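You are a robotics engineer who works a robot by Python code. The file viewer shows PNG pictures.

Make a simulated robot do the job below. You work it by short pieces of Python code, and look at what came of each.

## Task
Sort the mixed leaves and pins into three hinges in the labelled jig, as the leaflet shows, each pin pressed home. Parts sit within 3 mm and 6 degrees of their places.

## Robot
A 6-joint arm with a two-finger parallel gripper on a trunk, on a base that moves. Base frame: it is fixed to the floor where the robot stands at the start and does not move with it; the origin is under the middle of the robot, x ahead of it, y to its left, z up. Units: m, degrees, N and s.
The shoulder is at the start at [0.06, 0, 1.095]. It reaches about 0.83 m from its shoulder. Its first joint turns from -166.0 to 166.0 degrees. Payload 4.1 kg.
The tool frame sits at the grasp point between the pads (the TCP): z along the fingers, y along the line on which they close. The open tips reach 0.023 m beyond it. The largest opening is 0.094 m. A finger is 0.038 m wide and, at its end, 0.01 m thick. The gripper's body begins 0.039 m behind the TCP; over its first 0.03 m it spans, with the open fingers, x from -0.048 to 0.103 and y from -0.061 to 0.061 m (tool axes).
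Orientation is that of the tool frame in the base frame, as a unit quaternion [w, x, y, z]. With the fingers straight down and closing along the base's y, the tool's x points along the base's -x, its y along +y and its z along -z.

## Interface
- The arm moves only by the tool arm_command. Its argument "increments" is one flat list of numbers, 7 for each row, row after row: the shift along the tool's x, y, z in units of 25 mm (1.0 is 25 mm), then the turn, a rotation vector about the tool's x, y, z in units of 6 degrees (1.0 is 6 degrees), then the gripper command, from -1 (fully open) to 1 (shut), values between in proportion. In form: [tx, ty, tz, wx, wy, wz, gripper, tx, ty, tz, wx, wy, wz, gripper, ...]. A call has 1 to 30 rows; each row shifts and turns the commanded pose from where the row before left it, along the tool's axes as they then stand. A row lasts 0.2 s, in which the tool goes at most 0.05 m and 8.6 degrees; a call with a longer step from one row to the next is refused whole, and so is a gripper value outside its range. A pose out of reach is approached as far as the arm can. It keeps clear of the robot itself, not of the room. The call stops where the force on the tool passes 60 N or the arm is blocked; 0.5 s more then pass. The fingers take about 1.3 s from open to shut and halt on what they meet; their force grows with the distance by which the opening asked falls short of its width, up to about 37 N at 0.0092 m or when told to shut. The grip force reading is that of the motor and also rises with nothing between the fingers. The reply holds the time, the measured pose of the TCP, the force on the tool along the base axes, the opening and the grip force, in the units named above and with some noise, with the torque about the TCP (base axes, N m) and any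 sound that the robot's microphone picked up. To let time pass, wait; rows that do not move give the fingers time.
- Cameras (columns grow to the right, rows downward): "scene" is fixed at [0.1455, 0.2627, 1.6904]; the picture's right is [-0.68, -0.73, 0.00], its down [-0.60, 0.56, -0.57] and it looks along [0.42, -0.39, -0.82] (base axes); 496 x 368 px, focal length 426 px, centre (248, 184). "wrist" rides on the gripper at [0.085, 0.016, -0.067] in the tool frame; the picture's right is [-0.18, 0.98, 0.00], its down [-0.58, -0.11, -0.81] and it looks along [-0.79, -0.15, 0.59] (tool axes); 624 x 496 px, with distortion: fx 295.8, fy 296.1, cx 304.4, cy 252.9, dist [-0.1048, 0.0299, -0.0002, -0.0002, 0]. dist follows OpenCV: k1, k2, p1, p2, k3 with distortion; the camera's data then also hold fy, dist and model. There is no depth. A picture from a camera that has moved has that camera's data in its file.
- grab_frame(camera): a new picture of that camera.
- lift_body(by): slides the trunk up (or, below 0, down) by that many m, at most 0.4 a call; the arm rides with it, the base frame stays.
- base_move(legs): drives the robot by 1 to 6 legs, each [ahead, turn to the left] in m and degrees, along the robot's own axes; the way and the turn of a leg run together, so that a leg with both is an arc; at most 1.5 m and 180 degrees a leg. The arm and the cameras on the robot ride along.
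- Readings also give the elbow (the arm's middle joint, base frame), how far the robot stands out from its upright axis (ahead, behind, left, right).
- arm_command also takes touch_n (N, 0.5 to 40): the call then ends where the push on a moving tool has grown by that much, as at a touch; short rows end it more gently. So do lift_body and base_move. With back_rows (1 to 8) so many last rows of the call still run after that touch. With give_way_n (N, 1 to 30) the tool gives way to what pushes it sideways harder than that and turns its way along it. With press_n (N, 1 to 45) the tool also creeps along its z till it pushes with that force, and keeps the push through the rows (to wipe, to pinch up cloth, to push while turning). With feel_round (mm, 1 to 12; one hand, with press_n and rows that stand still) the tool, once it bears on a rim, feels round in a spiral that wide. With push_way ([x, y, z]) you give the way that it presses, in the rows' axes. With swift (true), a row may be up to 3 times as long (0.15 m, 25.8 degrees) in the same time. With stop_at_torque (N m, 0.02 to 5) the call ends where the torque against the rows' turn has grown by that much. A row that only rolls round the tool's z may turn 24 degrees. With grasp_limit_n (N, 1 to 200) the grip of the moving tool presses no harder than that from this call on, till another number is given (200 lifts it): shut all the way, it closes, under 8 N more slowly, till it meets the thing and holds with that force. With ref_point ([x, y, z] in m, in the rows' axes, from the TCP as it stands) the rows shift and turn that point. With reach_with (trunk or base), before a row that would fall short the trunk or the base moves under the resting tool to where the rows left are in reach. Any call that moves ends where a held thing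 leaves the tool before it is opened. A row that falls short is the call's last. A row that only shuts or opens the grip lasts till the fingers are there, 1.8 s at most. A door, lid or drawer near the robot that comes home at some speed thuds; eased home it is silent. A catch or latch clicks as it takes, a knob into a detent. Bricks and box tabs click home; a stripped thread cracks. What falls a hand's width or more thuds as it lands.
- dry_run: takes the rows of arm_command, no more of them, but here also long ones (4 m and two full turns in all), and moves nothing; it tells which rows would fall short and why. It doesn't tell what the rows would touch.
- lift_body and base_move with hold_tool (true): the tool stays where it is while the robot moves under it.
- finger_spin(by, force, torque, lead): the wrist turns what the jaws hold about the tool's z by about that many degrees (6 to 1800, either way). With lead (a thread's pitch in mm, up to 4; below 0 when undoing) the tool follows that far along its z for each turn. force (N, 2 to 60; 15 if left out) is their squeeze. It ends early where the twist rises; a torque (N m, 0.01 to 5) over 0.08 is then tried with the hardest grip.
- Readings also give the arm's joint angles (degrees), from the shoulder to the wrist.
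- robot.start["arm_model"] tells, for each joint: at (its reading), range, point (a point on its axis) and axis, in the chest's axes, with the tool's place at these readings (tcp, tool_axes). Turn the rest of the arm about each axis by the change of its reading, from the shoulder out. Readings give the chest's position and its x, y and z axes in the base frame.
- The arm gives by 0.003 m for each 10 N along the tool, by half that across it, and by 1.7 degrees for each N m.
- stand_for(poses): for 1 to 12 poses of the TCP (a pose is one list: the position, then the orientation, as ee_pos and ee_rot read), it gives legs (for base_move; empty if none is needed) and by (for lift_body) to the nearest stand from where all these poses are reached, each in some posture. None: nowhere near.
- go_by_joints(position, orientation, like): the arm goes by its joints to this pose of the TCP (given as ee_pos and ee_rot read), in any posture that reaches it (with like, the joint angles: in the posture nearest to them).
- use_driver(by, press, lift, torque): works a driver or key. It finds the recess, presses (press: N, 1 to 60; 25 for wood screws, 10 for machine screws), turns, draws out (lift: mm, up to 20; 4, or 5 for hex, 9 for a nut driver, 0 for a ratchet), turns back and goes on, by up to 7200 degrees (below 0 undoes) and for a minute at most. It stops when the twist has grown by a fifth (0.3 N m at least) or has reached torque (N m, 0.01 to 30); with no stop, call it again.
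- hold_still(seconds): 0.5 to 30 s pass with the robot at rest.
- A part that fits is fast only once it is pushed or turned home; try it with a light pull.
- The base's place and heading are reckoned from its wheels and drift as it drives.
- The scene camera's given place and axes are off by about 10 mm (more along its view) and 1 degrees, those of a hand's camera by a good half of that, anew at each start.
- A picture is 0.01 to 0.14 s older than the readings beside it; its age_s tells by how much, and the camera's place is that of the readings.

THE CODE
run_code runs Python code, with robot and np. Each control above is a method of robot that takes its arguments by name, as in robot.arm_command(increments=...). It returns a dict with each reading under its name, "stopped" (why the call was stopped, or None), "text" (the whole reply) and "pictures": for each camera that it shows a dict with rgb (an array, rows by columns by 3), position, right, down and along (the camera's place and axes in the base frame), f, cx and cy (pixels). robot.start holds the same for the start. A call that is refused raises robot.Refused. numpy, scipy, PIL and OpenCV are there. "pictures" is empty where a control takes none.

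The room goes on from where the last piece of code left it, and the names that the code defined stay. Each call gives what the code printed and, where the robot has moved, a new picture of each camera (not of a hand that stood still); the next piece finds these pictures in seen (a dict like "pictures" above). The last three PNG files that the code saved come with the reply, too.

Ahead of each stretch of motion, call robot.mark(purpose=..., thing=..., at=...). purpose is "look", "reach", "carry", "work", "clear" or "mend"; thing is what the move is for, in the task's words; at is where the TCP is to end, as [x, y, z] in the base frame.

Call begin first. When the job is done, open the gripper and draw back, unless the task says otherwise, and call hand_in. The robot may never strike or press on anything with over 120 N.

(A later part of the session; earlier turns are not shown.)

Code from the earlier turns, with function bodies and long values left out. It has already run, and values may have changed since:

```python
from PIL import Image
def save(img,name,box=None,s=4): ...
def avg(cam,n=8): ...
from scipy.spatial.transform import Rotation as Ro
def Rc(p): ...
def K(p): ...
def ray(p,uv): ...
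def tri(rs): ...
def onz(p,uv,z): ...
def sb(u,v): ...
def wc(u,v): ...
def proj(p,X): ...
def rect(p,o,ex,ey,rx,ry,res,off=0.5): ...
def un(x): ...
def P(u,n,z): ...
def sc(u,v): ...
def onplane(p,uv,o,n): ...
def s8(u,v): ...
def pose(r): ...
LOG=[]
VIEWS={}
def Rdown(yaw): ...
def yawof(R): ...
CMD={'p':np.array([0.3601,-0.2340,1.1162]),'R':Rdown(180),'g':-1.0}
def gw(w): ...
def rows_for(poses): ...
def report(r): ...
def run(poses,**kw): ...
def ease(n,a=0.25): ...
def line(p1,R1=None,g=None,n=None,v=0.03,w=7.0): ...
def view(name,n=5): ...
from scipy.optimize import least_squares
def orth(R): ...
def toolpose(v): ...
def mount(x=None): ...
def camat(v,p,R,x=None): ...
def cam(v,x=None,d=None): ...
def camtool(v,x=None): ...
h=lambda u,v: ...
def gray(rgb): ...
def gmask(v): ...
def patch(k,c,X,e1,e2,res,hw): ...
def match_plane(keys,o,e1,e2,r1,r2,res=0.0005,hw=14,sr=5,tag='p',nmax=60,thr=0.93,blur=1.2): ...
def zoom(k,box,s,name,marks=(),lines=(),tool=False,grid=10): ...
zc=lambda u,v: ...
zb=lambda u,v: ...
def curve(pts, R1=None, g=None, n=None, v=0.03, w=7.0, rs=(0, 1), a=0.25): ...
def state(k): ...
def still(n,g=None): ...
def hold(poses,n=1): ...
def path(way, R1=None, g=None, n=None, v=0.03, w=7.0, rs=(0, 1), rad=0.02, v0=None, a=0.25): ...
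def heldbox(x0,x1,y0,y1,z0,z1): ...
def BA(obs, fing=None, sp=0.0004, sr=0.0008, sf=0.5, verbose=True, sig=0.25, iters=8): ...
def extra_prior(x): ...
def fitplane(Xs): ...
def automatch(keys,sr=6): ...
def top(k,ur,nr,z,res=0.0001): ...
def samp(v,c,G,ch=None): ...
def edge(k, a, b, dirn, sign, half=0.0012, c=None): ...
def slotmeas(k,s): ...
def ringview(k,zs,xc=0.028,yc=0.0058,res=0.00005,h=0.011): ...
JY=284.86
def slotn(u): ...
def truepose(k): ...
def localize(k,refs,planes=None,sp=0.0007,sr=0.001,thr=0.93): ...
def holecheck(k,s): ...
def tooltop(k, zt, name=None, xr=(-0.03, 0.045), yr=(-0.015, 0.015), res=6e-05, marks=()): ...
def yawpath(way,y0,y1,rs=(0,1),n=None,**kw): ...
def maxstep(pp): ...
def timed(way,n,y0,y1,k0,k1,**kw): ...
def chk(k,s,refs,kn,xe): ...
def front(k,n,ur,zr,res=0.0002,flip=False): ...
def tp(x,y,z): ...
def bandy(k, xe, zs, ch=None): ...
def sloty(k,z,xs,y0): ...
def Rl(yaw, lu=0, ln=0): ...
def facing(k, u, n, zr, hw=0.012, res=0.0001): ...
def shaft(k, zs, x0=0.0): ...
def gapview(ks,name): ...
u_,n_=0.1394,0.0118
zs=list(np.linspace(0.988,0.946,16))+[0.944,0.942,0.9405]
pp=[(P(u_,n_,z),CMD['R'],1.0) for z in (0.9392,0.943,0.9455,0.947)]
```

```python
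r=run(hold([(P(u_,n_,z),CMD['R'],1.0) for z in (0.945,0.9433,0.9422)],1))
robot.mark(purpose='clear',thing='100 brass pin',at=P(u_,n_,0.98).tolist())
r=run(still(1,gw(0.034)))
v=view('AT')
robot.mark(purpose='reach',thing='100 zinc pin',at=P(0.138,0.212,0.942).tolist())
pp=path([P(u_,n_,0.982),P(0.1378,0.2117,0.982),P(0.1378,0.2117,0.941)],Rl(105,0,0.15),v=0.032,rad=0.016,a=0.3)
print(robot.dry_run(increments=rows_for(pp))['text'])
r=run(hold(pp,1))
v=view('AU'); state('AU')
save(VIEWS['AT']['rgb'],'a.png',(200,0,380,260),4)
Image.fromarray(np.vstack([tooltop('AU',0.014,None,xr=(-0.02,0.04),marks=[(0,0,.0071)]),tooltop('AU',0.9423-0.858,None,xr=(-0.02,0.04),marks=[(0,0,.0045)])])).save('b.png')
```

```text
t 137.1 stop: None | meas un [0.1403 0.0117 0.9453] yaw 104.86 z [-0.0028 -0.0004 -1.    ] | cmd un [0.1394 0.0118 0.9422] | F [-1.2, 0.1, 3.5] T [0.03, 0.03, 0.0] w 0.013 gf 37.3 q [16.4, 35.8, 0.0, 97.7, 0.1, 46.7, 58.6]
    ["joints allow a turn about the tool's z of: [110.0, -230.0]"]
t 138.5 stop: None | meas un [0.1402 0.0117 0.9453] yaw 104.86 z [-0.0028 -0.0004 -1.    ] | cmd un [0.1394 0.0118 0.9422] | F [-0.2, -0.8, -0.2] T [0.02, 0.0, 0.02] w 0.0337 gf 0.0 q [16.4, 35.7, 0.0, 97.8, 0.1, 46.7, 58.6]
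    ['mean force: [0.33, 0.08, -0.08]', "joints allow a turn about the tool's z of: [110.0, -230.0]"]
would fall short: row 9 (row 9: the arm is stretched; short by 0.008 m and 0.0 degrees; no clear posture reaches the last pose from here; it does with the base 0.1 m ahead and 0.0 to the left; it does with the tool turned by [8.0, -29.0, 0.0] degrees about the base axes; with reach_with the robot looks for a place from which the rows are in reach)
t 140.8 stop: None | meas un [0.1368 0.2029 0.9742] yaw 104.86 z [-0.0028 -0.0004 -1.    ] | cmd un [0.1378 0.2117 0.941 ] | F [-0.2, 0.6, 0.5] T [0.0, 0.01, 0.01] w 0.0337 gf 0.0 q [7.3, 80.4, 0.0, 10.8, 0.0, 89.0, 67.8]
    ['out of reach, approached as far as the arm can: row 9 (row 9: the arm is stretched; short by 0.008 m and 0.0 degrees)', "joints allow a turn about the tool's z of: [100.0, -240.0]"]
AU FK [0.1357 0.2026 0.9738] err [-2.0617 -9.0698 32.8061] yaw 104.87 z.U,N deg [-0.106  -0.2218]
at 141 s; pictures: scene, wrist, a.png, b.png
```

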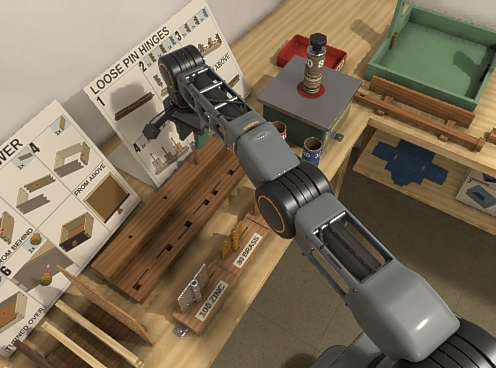

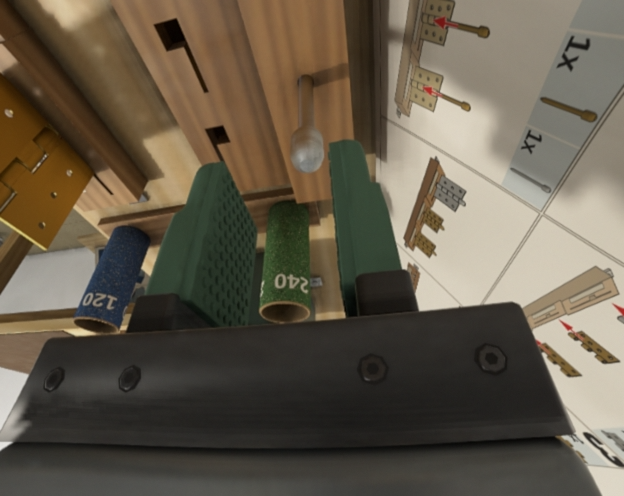

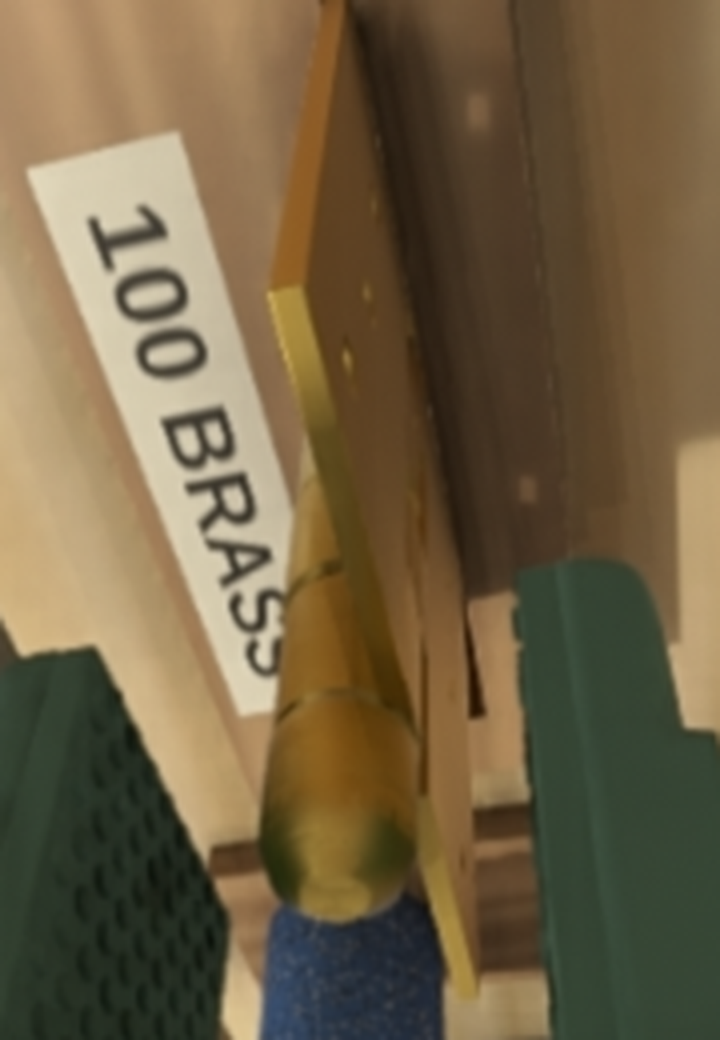

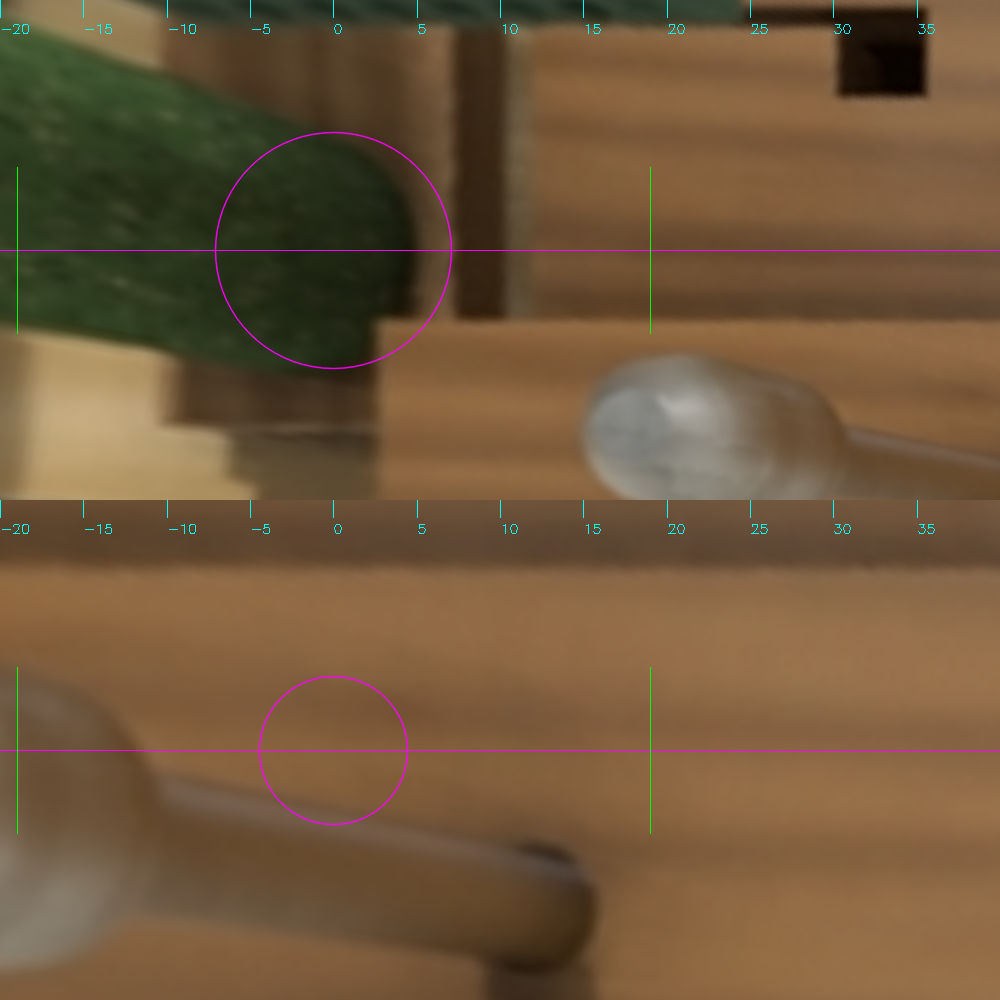

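```python
robot.mark(purpose='reach',thing='100 zinc pin',at=P(0.138,0.212,0.942).tolist())
r=robot.base_move(legs=[[0.05,0.0]],hold_tool=True)
print(r['text'])
p,R=pose(r); CMD['p']=p.copy(); CMD['R']=Rl(105,0,0.15); LOG.append((dict(CMD),r))
v=view('AV'); p2,R2=state('AV')
CMD['p']=(p+p2)/2-np.array([0,0,0.001]); print(un(CMD['p']))
zt=(p[2]+p2[2])/2
Image.fromarray(np.vstack([tooltop('AV',zt-0.9345,None,xr=(-0.02,0.04),yr=(-.01,.02)),tooltop('AV',zt-0.858,None,xr=(-0.02,0.04),yr=(-.01,.02))])).save('b.png')
```

```text
time: 141.8
ee_pos: [0.7065, -0.0833, 0.9743]
ee_rot: [-0.001, 0.61, 0.793, -0.001]
force: [-0.1, 0.3, 0.0]
torque: [-0.03, -0.03, 0.0]
width: 0.0337
grasp_force: 0.1
joint angles: [7.4, 83.6, 0.0, 4.3, 0.1, 92.2, 67.7]
elbow: [0.3739, -0.0407, 1.1012]
trunk travel left (down, up): [-0.534, 0.056]
robot x, y, heading: [0.002, 0.0012, -0.3]
stands out: [0.757, 0.261, 0.276, 0.268]
chest position: [0.0032, -0.0005, 1.104]
chest axes: [[1.0, 0.0, 0.0001], [0.0, 1.0, 0.0], [-0.0001, 0.0, 1.0]]
cut short: leg 1
AV FK [0.1382 0.2054 0.9734] err [ 0.663   1.1686 -0.929 ] yaw 104.88 z.U,N deg [-0.1249 -0.1964]
[0.1379 0.2048 0.9728]
at 142 s; pictures: scene, wrist, b.png
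```

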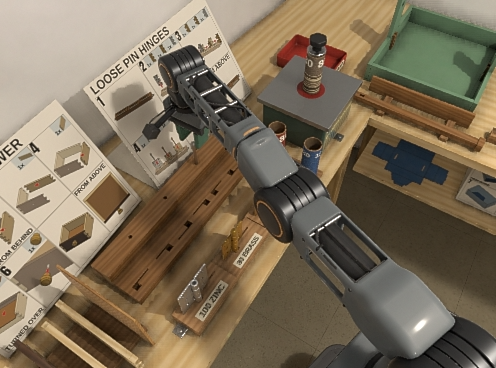

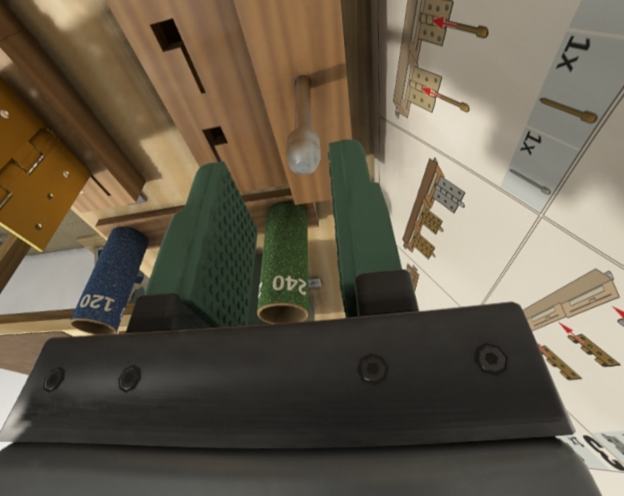

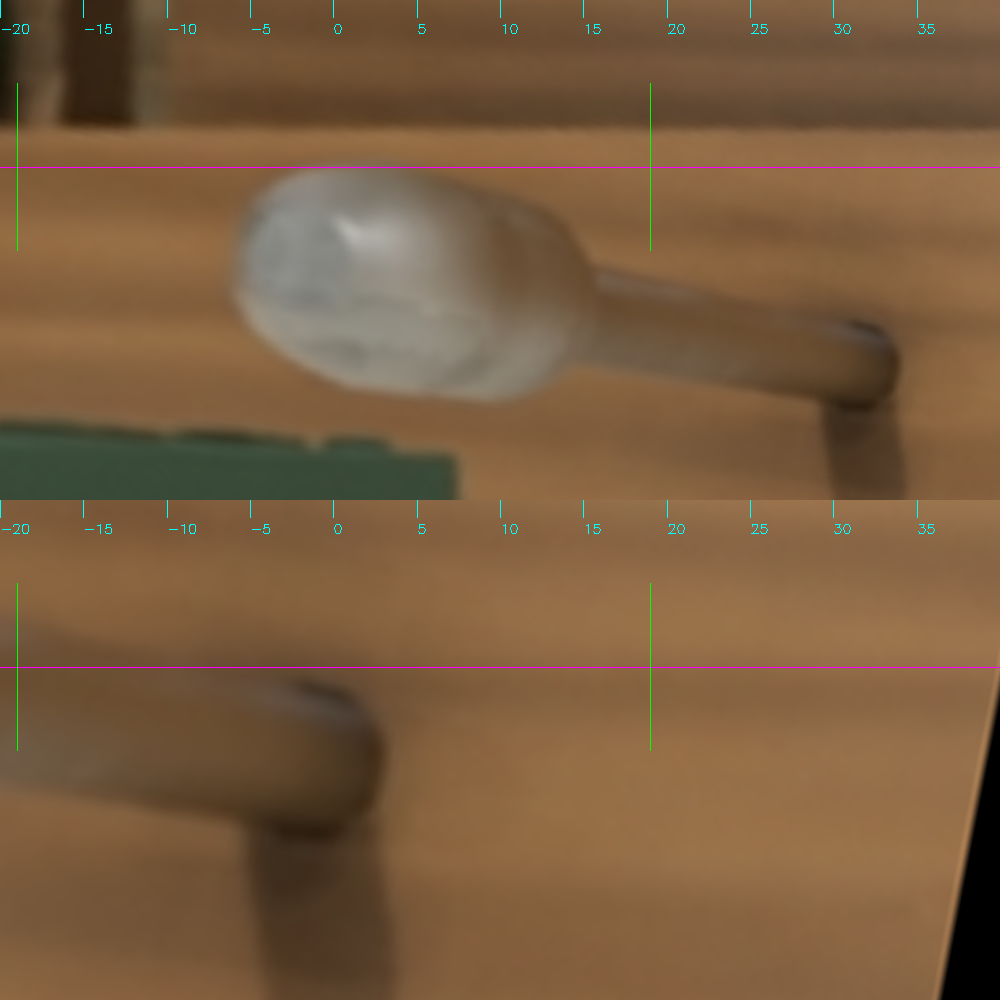

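```python
# check the leaflet's distance first, from two earlier views of its panel corner
x_,e=tri([ray(cam('A'),h(60,631)),ray(cam('AU'),(541,212))]); print('leaflet point',un(x_),e)
x2,e=tri([ray(cam('A'),h(200,422)),ray(cam('AU'),(386,117))]); print('leaflet foot',un(x2),e)
a,b=un(x_),un(x2); nz=lambda z:b[1]+(a[1]-b[1])*(z-b[2])/(a[2]-b[2]); print(nz(0.951),nz(1.013))
if nz(0.951)>0.205+0.035+0.045 and nz(1.013)>0.205+0.035+0.075:
    r=robot.base_move(legs=[[0.035,0.0]])
    print(r['text'])
    p,R=pose(r); CMD['p']=p.copy(); LOG.append((dict(CMD),r))
    v=view('AW'); p2,R2=state('AW')
```

```text
leaflet point [0.1879 0.3239 0.9337] [np.float64(0.0015736026174794871), np.float64(0.0015736026174795956)]
leaflet foot [0.186  0.262  0.8346] [np.float64(0.004768311723862775), np.float64(0.00476831172386276)]
0.3346958165386682 0.37343058626819403
time: 142.9
ee_pos: [0.7428, -0.0826, 0.9734]
ee_rot: [-0.001, 0.61, 0.793, -0.001]
force: [-0.4, 0.5, -0.5]
torque: [-0.03, -0.02, -0.01]
width: 0.0337
grasp_force: 0.1
joint angles: [7.4, 83.6, 0.0, 4.4, 0.1, 92.2, 67.7]
elbow: [0.4128, -0.0406, 1.103]
trunk travel left (down, up): [-0.534, 0.056]
robot x, y, heading: [0.0386, 0.0022, 0.1]
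stands out: [0.758, 0.255, 0.276, 0.268]
chest position: [0.0391, -0.0003, 1.1028]
chest axes: [[1.0, 0.0001, -0.0003], [-0.0001, 1.0, 0.0], [0.0003, 0.0, 1.0]]
AW FK [0.1465 0.2398 0.9733] err [ 0.2747  0.2897 -0.0667] yaw 104.83 z.U,N deg [-0.0801 -0.1822]
at 143 s; pictures: scene, wrist
```

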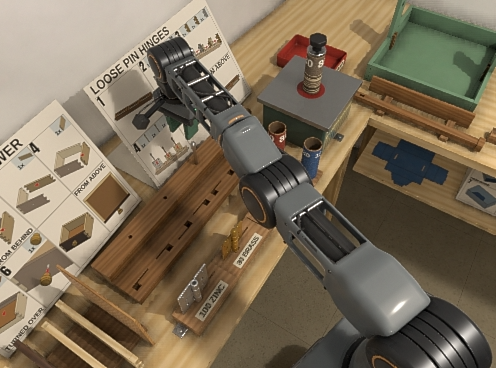

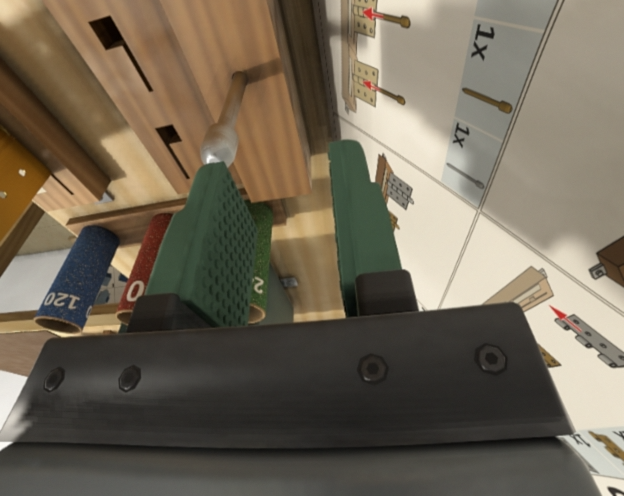

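```python
CMD['p']=(p+p2)/2-np.array([0,0,0.0005])
c=camtool('AW'); hx=onz(c,(239,78),0.9733-0.858); print('hole in tool',hx*1e3)
tgt=CMD['p']+R2@np.array([hx[0],hx[1],0]); print(un(tgt))
u_,n_=un(tgt)[:2]
pp=hold(line(P(u_,n_,0.968),Rl(105,0,0.15),v=0.012),1)
print(robot.dry_run(increments=rows_for(pp+[(P(u_,n_,z),Rl(105,0,0.15),0) for z in(0.94,0.97,1.0,1.015)]))['text'])
```

```text
hole in tool [  8.802  -29.3191 115.3   ]
[0.1375 0.2104 0.973 ]
would fall short: row 1, 2, 3, 4 (row 1: joint 3 at its end (1 is at the shoulder); short by 0.004 m and 0.0 degrees; another posture of the arm reaches the last pose; with reach_with the robot looks for a place from which the rows are in reach)
at 143 s; pictures: scene, wrist
```

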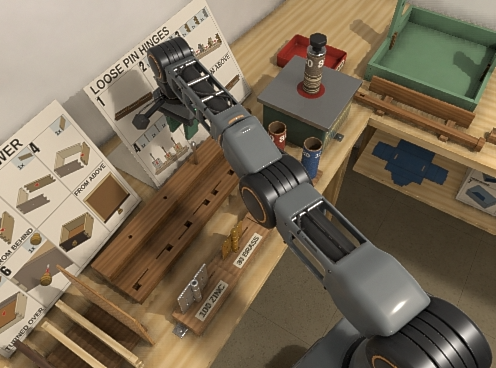

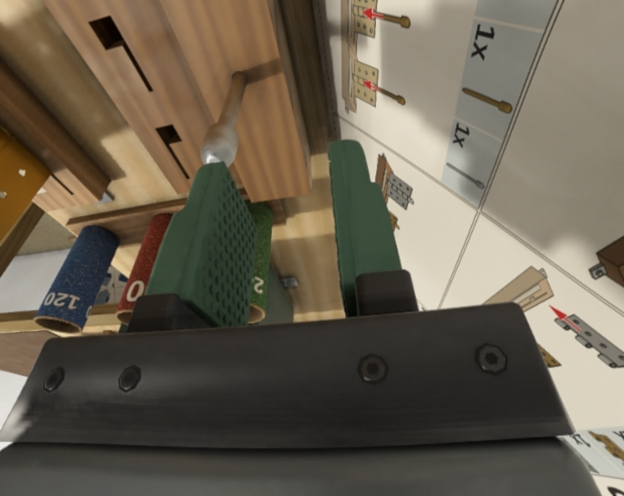

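```python
M=robot.start['arm_model']
def fk(q,chest):
    T=np.array(M['tcp'],float); Rr=np.array(M['tool_axes'],float).T
    for i in range(6,-1,-1):
        ax_=np.array(M['axis'][i]); 
        if np.linalg.norm(ax_)<.5: continue
        Q=Ro.from_rotvec(ax_/np.linalg.norm(ax_)*np.radians(q[i]-M['at'][i])).as_matrix(); o=np.array(M['point'][i])
        T=o+Q@(T-o); Rr=Q@Rr
    return T+chest,Rr
ch=np.array(r['chest position']); q0=np.array(r['joint angles']); print(un(fk(q0,ch)[0]))
goal=P(u_,n_,0.975); Rg=Rl(105,0,0.0)
def f(x):
    q=np.r_[x[:2],0,x[2:]]; T,Rr=fk(q,ch); return np.r_[(T-goal)*100,Ro.from_matrix(Rg.T@Rr).as_rotvec()*10]
s=least_squares(f,[7,65,45,0,70,67]); q1=np.r_[s.x[:2],0,s.x[2:]]; print(q1,s.cost)
for t in np.linspace(0,1,9):
    T,Rr=fk(q0+(q1-q0)*t,ch); print(un(T),Rr[:,2])
```

```text
[0.1472 0.2392 0.9726]
[ 7.5609 59.9747  0.     49.0754  0.     70.9499 67.4391] 1.7642408470139816e-28
[0.1472 0.2392 0.9726] [-0.0032  0.0022 -1.    ]
[0.1481 0.2406 0.9734] [-0.0028  0.0019 -1.    ]
[0.1483 0.2405 0.974 ] [-0.0024  0.0016 -1.    ]
[0.148  0.239  0.9745] [-0.002   0.0014 -1.    ]
[0.1471 0.2361 0.9749] [-0.0016  0.0011 -1.    ]
[0.1455 0.2317 0.9752] [-0.0012  0.0008 -1.    ]
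[0.1435 0.226  0.9753] [-0.0008  0.0005 -1.    ]
[0.1408 0.2189 0.9752] [-0.0004  0.0003 -1.    ]
[0.1375 0.2104 0.975 ] [-0.  0. -1.]
at 143 s; pictures: none, as the robot has not moved
```

```python
qq=Ro.from_matrix(Rg).as_quat()
r=robot.go_by_joints(position=goal.tolist(),orientation=[float(qq[3]),*map(float,qq[:3])],like=[float(a) for a in q1])
print(r['text'])
CMD['p']=goal.copy(); CMD['R']=Rg; LOG.append((dict(CMD),r))
v=view('AX'); p2,R2=state('AX'); p,R=pose(r)
zt=(p[2]+p2[2])/2
Image.fromarray(np.vstack([tooltop('AX',zt-0.9345,None,xr=(-0.02,0.04),marks=[(0,0,.003)]),tooltop('AX',zt-0.858,None,xr=(-0.02,0.04),marks=[(0,0,.0045)])])).save('b.png')
```

```text
time: 144.8
ee_pos: [0.712, -0.081, 0.9741]
ee_rot: [-0.001, 0.61, 0.793, 0.0]
force: [0.3, -0.6, -0.9]
torque: [-0.03, 0.0, 0.0]
width: 0.0337
grasp_force: 0.0
joint angles: [7.6, 60.2, 0.0, 49.0, 0.1, 70.8, 67.4]
elbow: [0.3842, -0.037, 1.2301]
trunk travel left (down, up): [-0.534, 0.056]
robot x, y, heading: [0.0385, 0.0022, 0.1]
stands out: [0.727, 0.255, 0.276, 0.268]
chest position: [0.039, -0.0002, 1.1055]
chest axes: [[1.0, 0.0001, 0.0], [-0.0001, 1.0, 0.0], [0.0, 0.0, 1.0]]
AX FK [0.137  0.2092 0.975 ] err [-0.4818 -1.1873 -0.0248] yaw 104.90 z.U,N deg [-0.1076 -0.1211]
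at 145 s; pictures: scene, wrist, b.png
```

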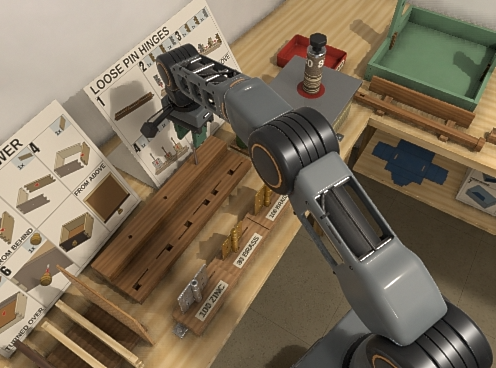

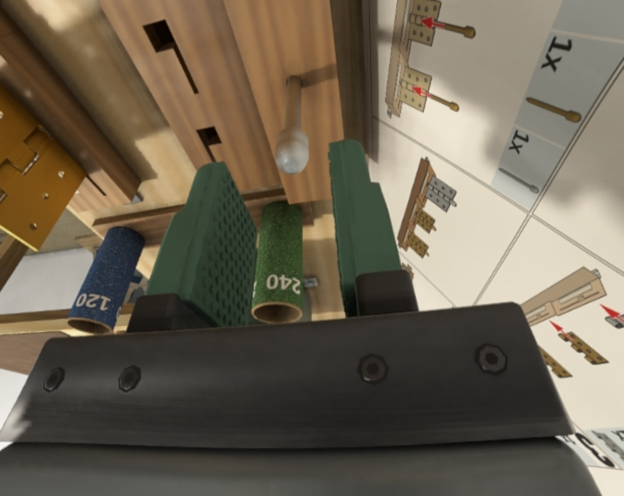

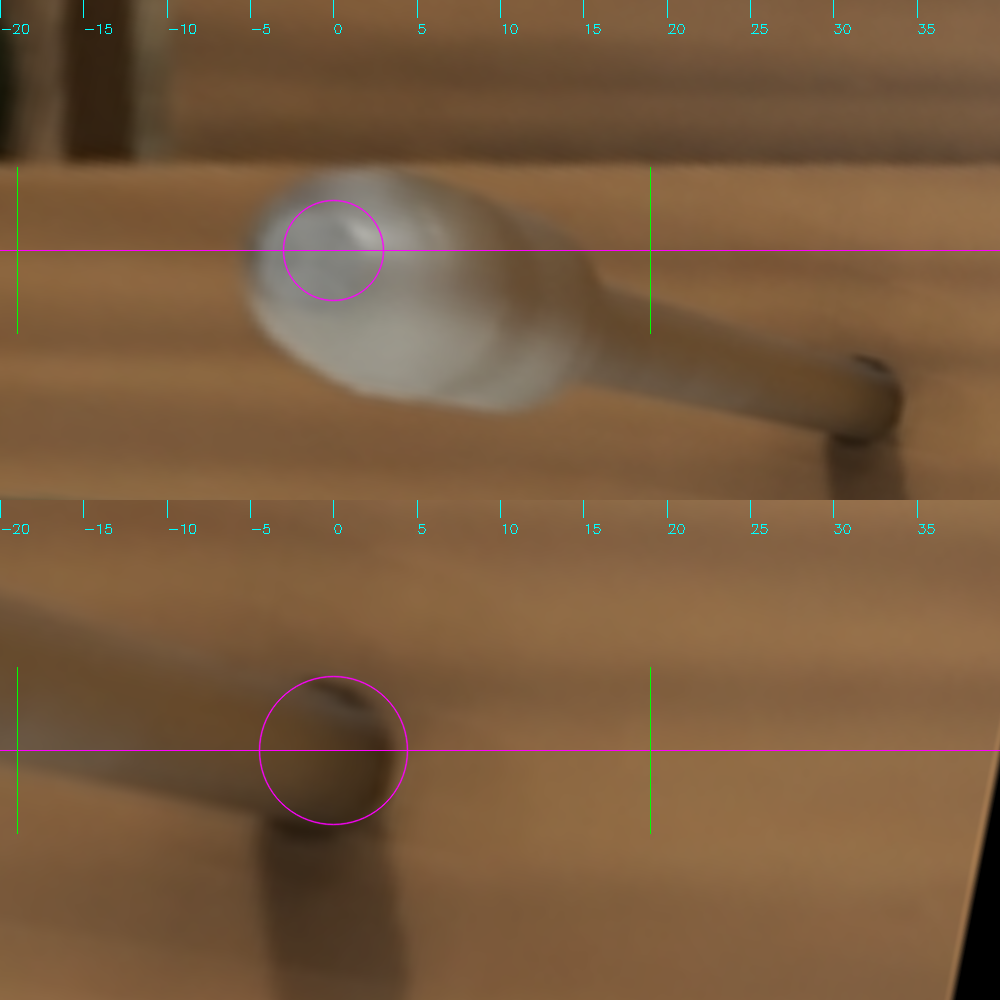

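```python
u_,n_=u_+0.0005,n_+0.0004
r=run(hold(line(P(u_,n_,0.9422),Rl(105,0,0.1),v=0.012),1))
v=view('AY'); state('AY')
Image.fromarray(np.hstack([shaft(k,(0.0,0.1)) for k in('AF','AN','AY')])).save('a.png')
```

```text
t 146.0 stop: None | meas un [0.1391 0.2126 0.9432] yaw 104.86 z [-0.0028 -0.0004 -1.    ] | cmd un [0.138  0.2108 0.9422] | F [-0.5, 0.8, 0.8] T [-0.04, 0.01, 0.01] w 0.0337 gf 0.1 q [7.6, 62.7, 0.0, 48.8, 0.1, 68.7, 67.5]
    ["joints allow a turn about the tool's z of: [100.0, -240.0]"]
AY FK [0.1375 0.2101 0.9417] err [-0.5039 -0.643  -0.4813] yaw 104.86 z.U,N deg [-0.0175 -0.1585]
at 146 s; pictures: scene, wrist, a.png
```

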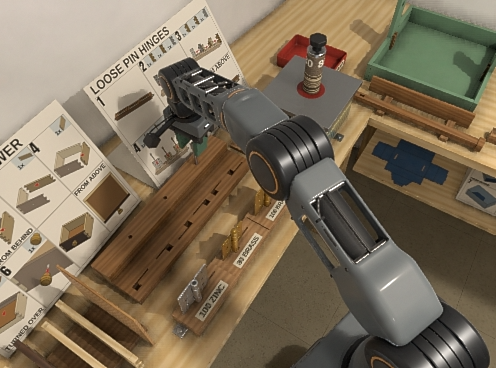

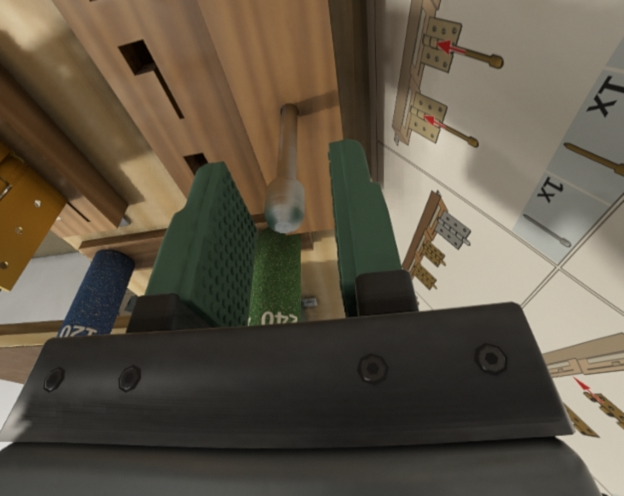

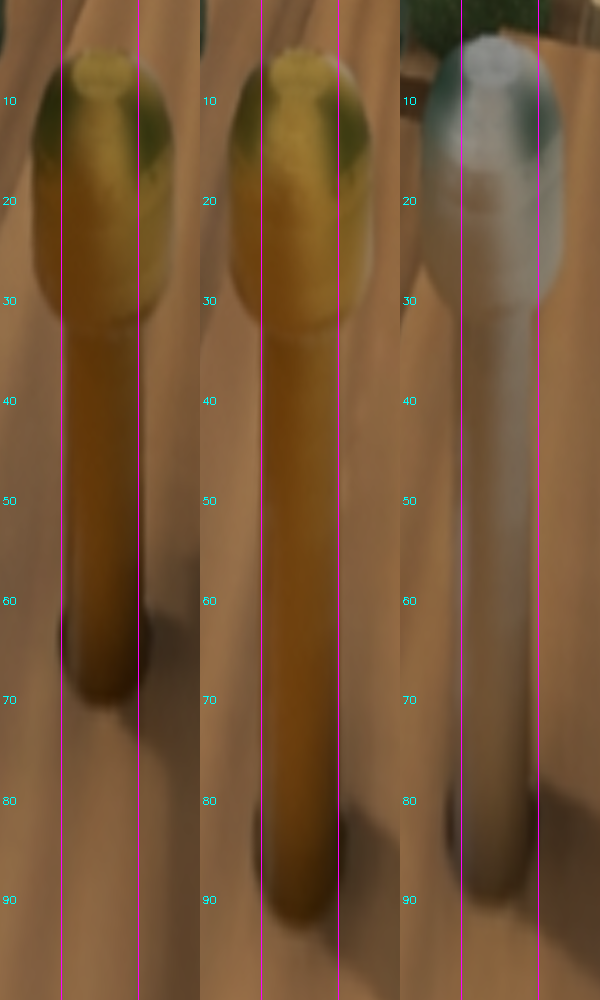

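```python
n_-=0.0007
r=run([(P(u_,n_,0.9432),Rl(105,0,0.1),1.0)]*4)
v=view('AZ')
pp=yawpath([P(u_,n_,1.012),P(u_-0.03,n_-0.03,1.055),P(-0.1295,0.011,1.066),P(-0.1295,0.011,1.052)],105,JY-90,rs=(0.17,0.93),n=21,rad=0.015,a=0.25)
pp=hold(pp,2); print(maxstep(pp)); print(robot.dry_run(increments=rows_for(pp+[(P(-0.1295,0.011,z),pp[-1][1],1) for z in(1.0,0.96,0.93)]))['text'])
for q in pp: print(un(q[0]),round(yawof(q[1])))
Image.fromarray(np.hstack([shaft(k,(0.0,0.1)) for k in('AG','AO','AZ')])).save('a.png')
```

```text
t 146.9 stop: None | meas un [0.1386 0.2112 0.9438] yaw 104.86 z [-0.0028 -0.0004 -1.    ] | cmd un [0.138  0.2101 0.9432] | F [-0.3, 0.8, 0.0] T [0.03, 0.02, 0.0] w 0.013 gf 37.0 q [7.7, 62.3, 0.0, 49.3, 0.1, 68.6, 67.4]
    ['mean force: [-0.06, 0.04, 0.14]', "joints allow a turn about the tool's z of: [100.0, -240.0]"]
(np.float64(24.822414101154987), np.float64(6.871523669234478), 23)
every row is in reach
[0.138  0.2101 0.9494] 105
[0.138  0.2101 0.9604] 105
[0.138  0.2101 0.976 ] 105
[0.138  0.2101 0.9964] 105
[0.1319 0.204  1.0188] 106
[0.1203 0.1924 1.0374] 113
[0.1057 0.1791 1.0518] 120
[0.0862 0.1645 1.056 ] 127
[0.066  0.1501 1.0569] 134
[0.0457 0.1357 1.0579] 141
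[0.0255 0.1213 1.0588] 148
[0.0053 0.107  1.0598] 154
[-0.0149  0.0926  1.0607] 161
[-0.0351  0.0782  1.0616] 168
[-0.0553  0.0638  1.0626] 175
[-0.0755  0.0494  1.0635] 182
[-0.0953  0.0354  1.0644] 189
[-0.1117  0.0237  1.0652] 194
[-0.1242  0.0148  1.0649] 195
[-0.1295  0.011   1.058 ] 195
[-0.1295  0.011   1.052 ] 195
[-0.1295  0.011   1.052 ] 195
[-0.1295  0.011   1.052 ] 195
at 147 s; pictures: scene, wrist, a.png
```

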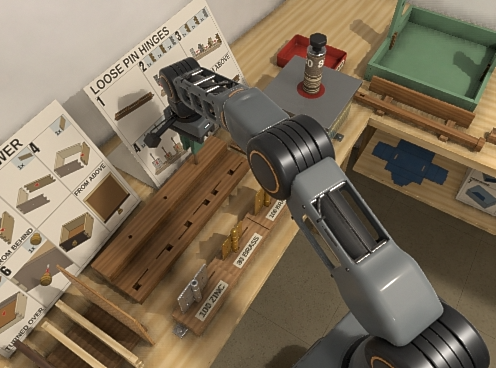

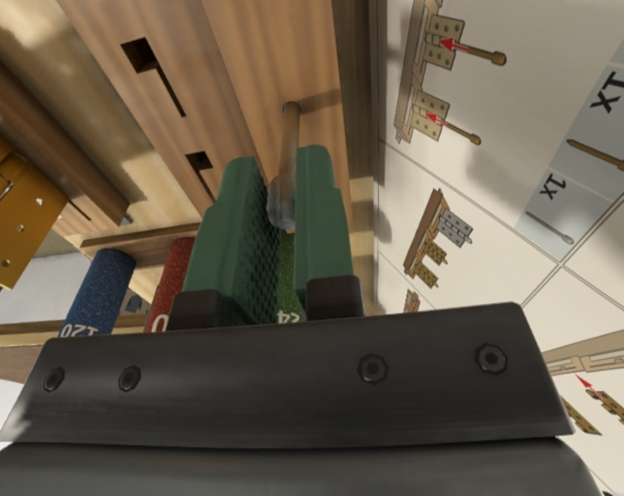

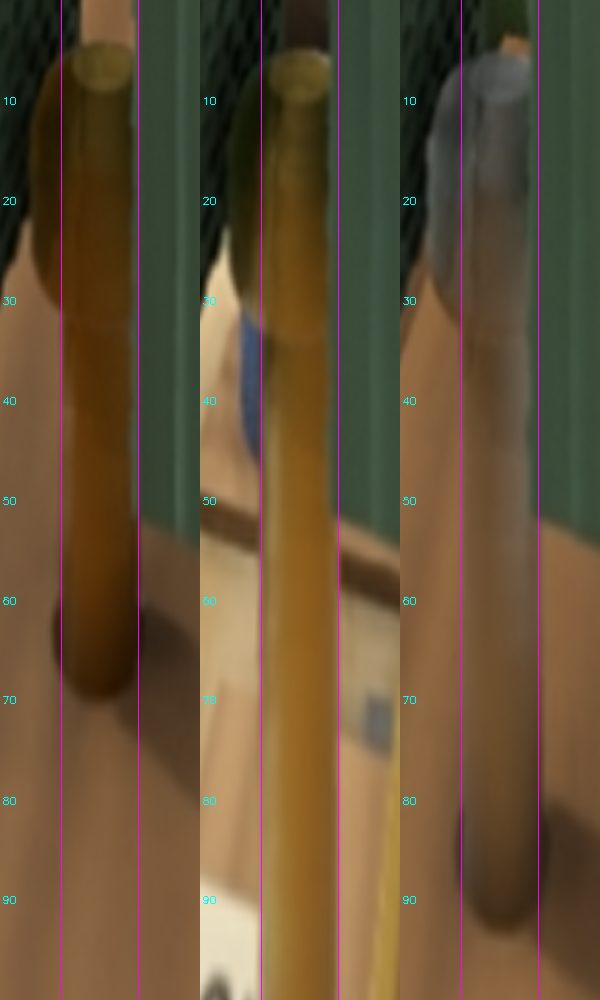

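```python
robot.mark(purpose='carry',thing='100 zinc pin',at=P(-0.1295,0.011,1.052).tolist())
r=run(pp)
v=view('BA'); p2,R2=state('BA'); v['held']=heldbox(-.008,.008,-.008,.008,0.005,.124)
save(v['rgb'],'a.png',(200,0,400,180),6)
try: p,R=localize('BA',['I','O2','A'],thr=0.88,sp=0.002)
except Exception as e_: print(e_); p=p2
zr_=p[2]-0.9184
tooltop('BA',zr_,'b.png',xr=(-0.025,0.025),yr=(-.02,.02),res=0.00005,marks=[(0,0,.007),(0,0,.004)])
Image.fromarray(np.hstack([shaft('BA',(0.02,0.145)),shaft('AO',(0.02,0.145))])).save('c.png')
```

```text
t 151.6 stop: None | meas un [-0.1301  0.0129  1.0527] yaw 194.93 z [-0.0042  0.0015 -1.    ] | cmd un [-0.1295  0.011   1.052 ] | F [0.3, 0.6, -1.3] T [0.01, 0.01, 0.02] w 0.013 gf 37.0 q [-19.5, 8.6, 0.0, 118.0, 0.3, 53.6, 4.4]
    ['mean force: [0.01, 0.32, -0.42]', "joints allow a turn about the tool's z of: [160.0, -170.0]"]
BA FK [-0.1305  0.0122  1.0515] err [-1.0238  1.2357 -0.5253] yaw 194.86 z.U,N deg [-0.1376 -0.1269]
BA loc n=16 med 0.07 TCP [-130.7082   12.4413 1049.8281] vs cmd [-1.2082  1.4413 -2.1719] yaw 194.94 lean U,N [-0.1493 -0.1232]
at 152 s; pictures: scene, wrist, a.png, b.png, c.png
```

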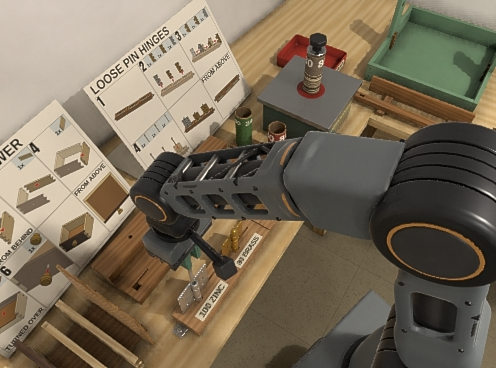

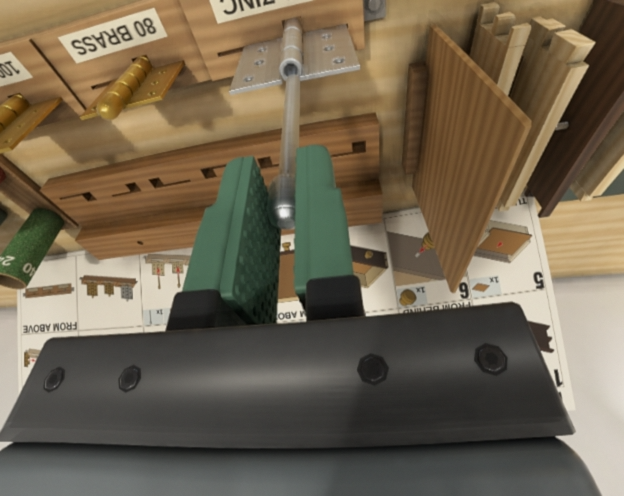

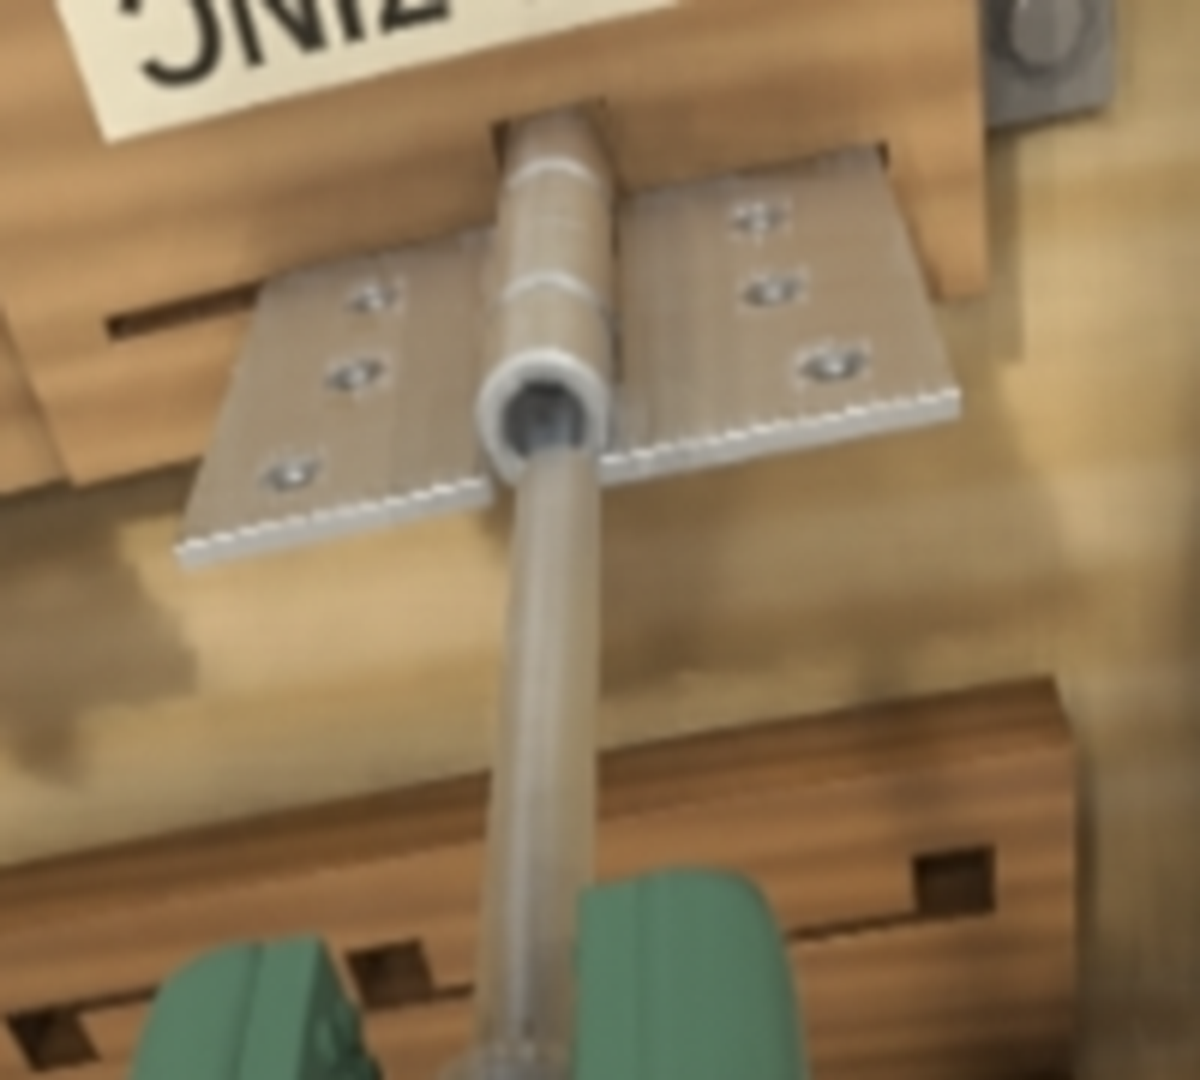

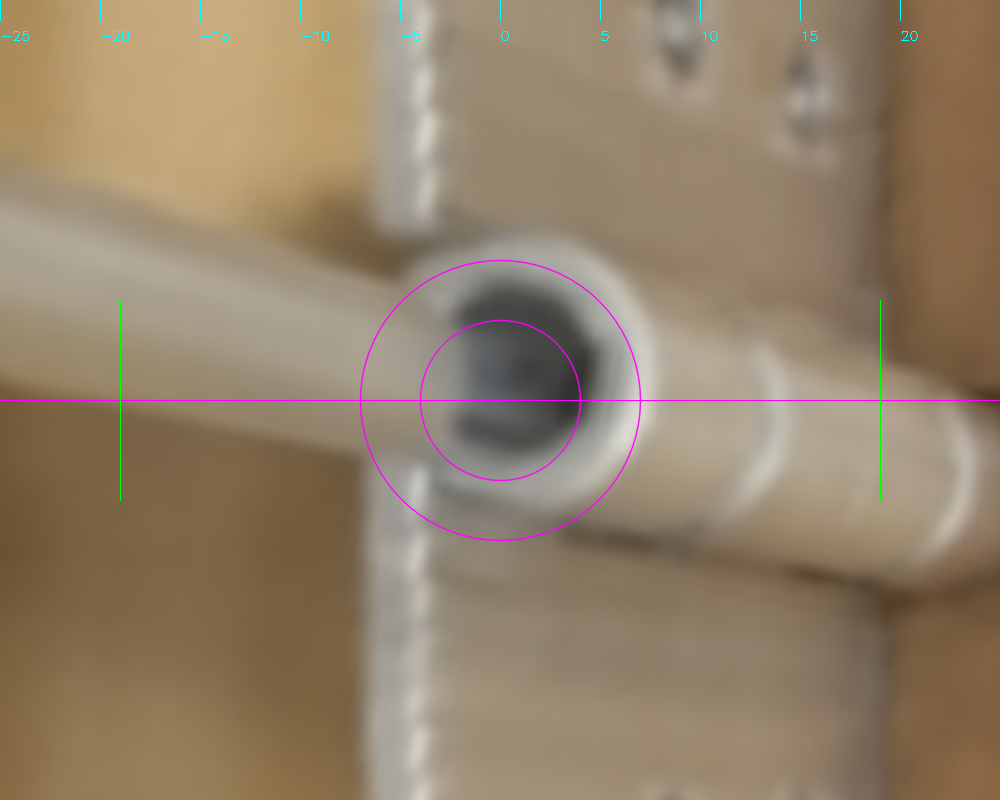

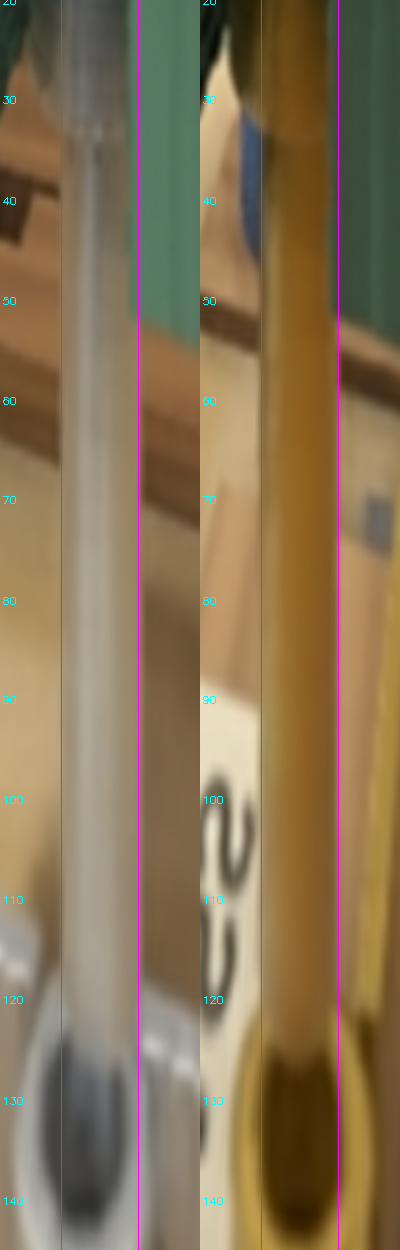

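```python
u_,n_=-0.1295+0.0019,0.011-0.0005
r=run(hold([(P(u_,n_,1.0505),CMD['R'],1.0),(P(u_,n_,1.0485),CMD['R'],1.0)],1))
v=view('BB'); v['held']=VIEWS['BA']['held']
p,R=localize('BB',['BA'],sp=0.002)
tooltop('BB',p[2]+0.0005-0.9184,'b.png',xr=(-0.025,0.025),yr=(-.015,.015),res=0.00005,marks=[(0,0,.007),(0,0,.004)]);
```

```text
t 152.5 stop: None | meas un [-0.1277  0.0094  1.0483] yaw 194.93 z [-0.0042  0.0015 -1.    ] | cmd un [-0.1276  0.0105  1.0485] | F [-1.0, -0.2, -0.6] T [-0.03, 0.01, -0.02] w 0.013 gf 37.5 q [-19.1, 8.7, 0.0, 118.6, 0.3, 52.8, 4.1]
    ["joints allow a turn about the tool's z of: [160.0, -170.0]"]
BB loc n=63 med 0.20 TCP [-127.8899   11.5776 1046.0918] vs cmd [-0.2899  1.0776 -2.4082] yaw 194.91 lean U,N [-0.1384 -0.2127]
at 153 s; pictures: scene, wrist, b.png
```

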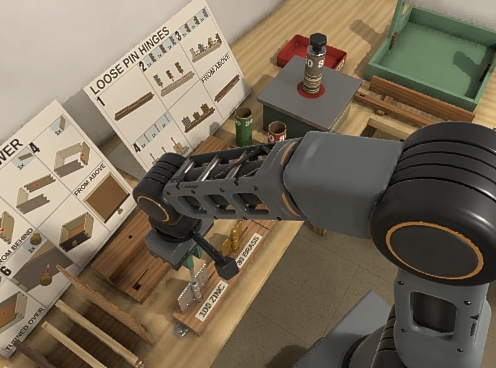

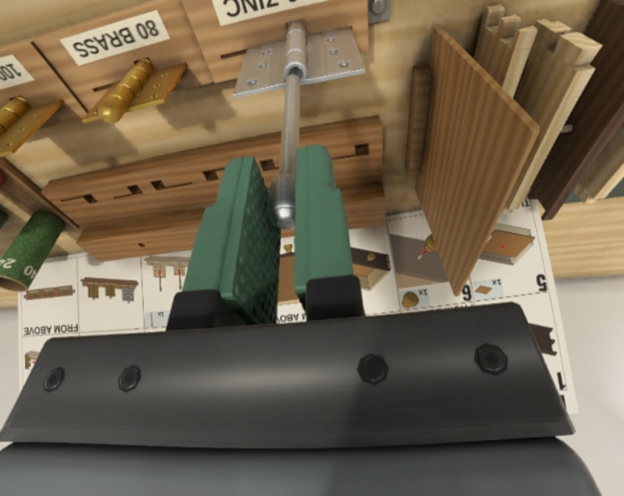

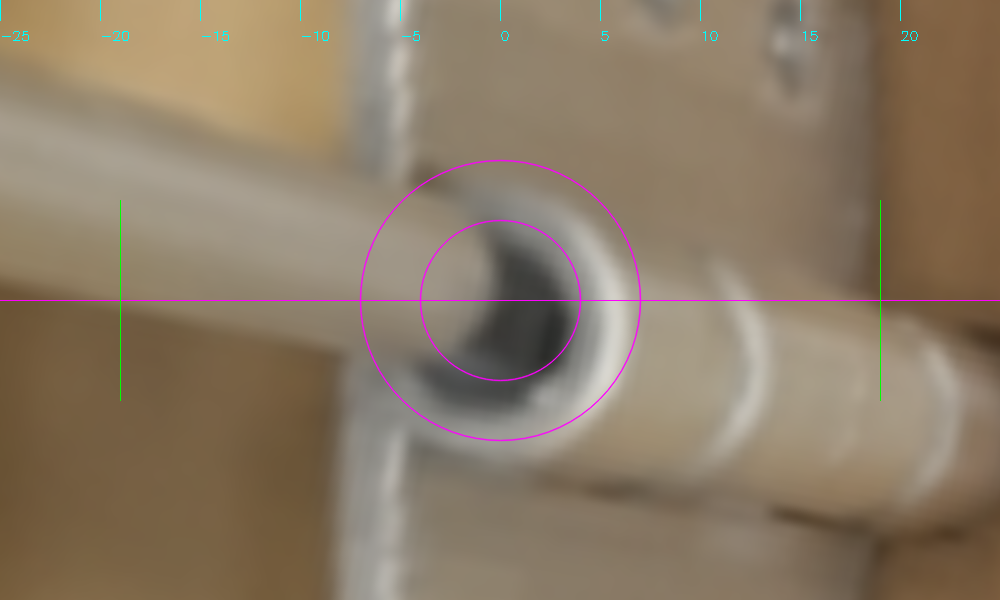

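```python
robot.mark(purpose='work',thing='put the 100 zinc pin in and press it home',at=P(-0.128,0.011,0.944).tolist())
u_,n_=u_-0.0006,n_+0.0004
pp=[(P(u_,n_,z),CMD['R'],1.0) for z in (1.0475,1.046,1.0438,1.041,1.038,1.034,1.030,1.026,1.022,1.018,1.014,1.010)]
r=run(pp,touch_n=7)
v=view('BC'); state('BC')
save(v['rgb'],'a.png',(200,0,400,240),5)
```

```text
t 155.4 stop: None | meas un [-0.1279  0.0111  1.01  ] yaw 194.93 z [ 0.004   0.0005 -1.    ] | cmd un [-0.1282  0.0109  1.01  ] | F [-0.5, 1.0, -0.6] T [0.06, 0.0, -0.02] w 0.013 gf 37.4 q [-19.3, 12.7, 0.0, 121.1, 0.0, 46.1, 4.4]
    ["joints allow a turn about the tool's z of: [160.0, -170.0]"]
BC FK [-0.1286  0.0103  1.0101] err [-0.4179 -0.5965  0.088 ] yaw 194.95 z.U,N deg [0.0835 0.1115]
at 155 s; pictures: scene, wrist, a.png
```

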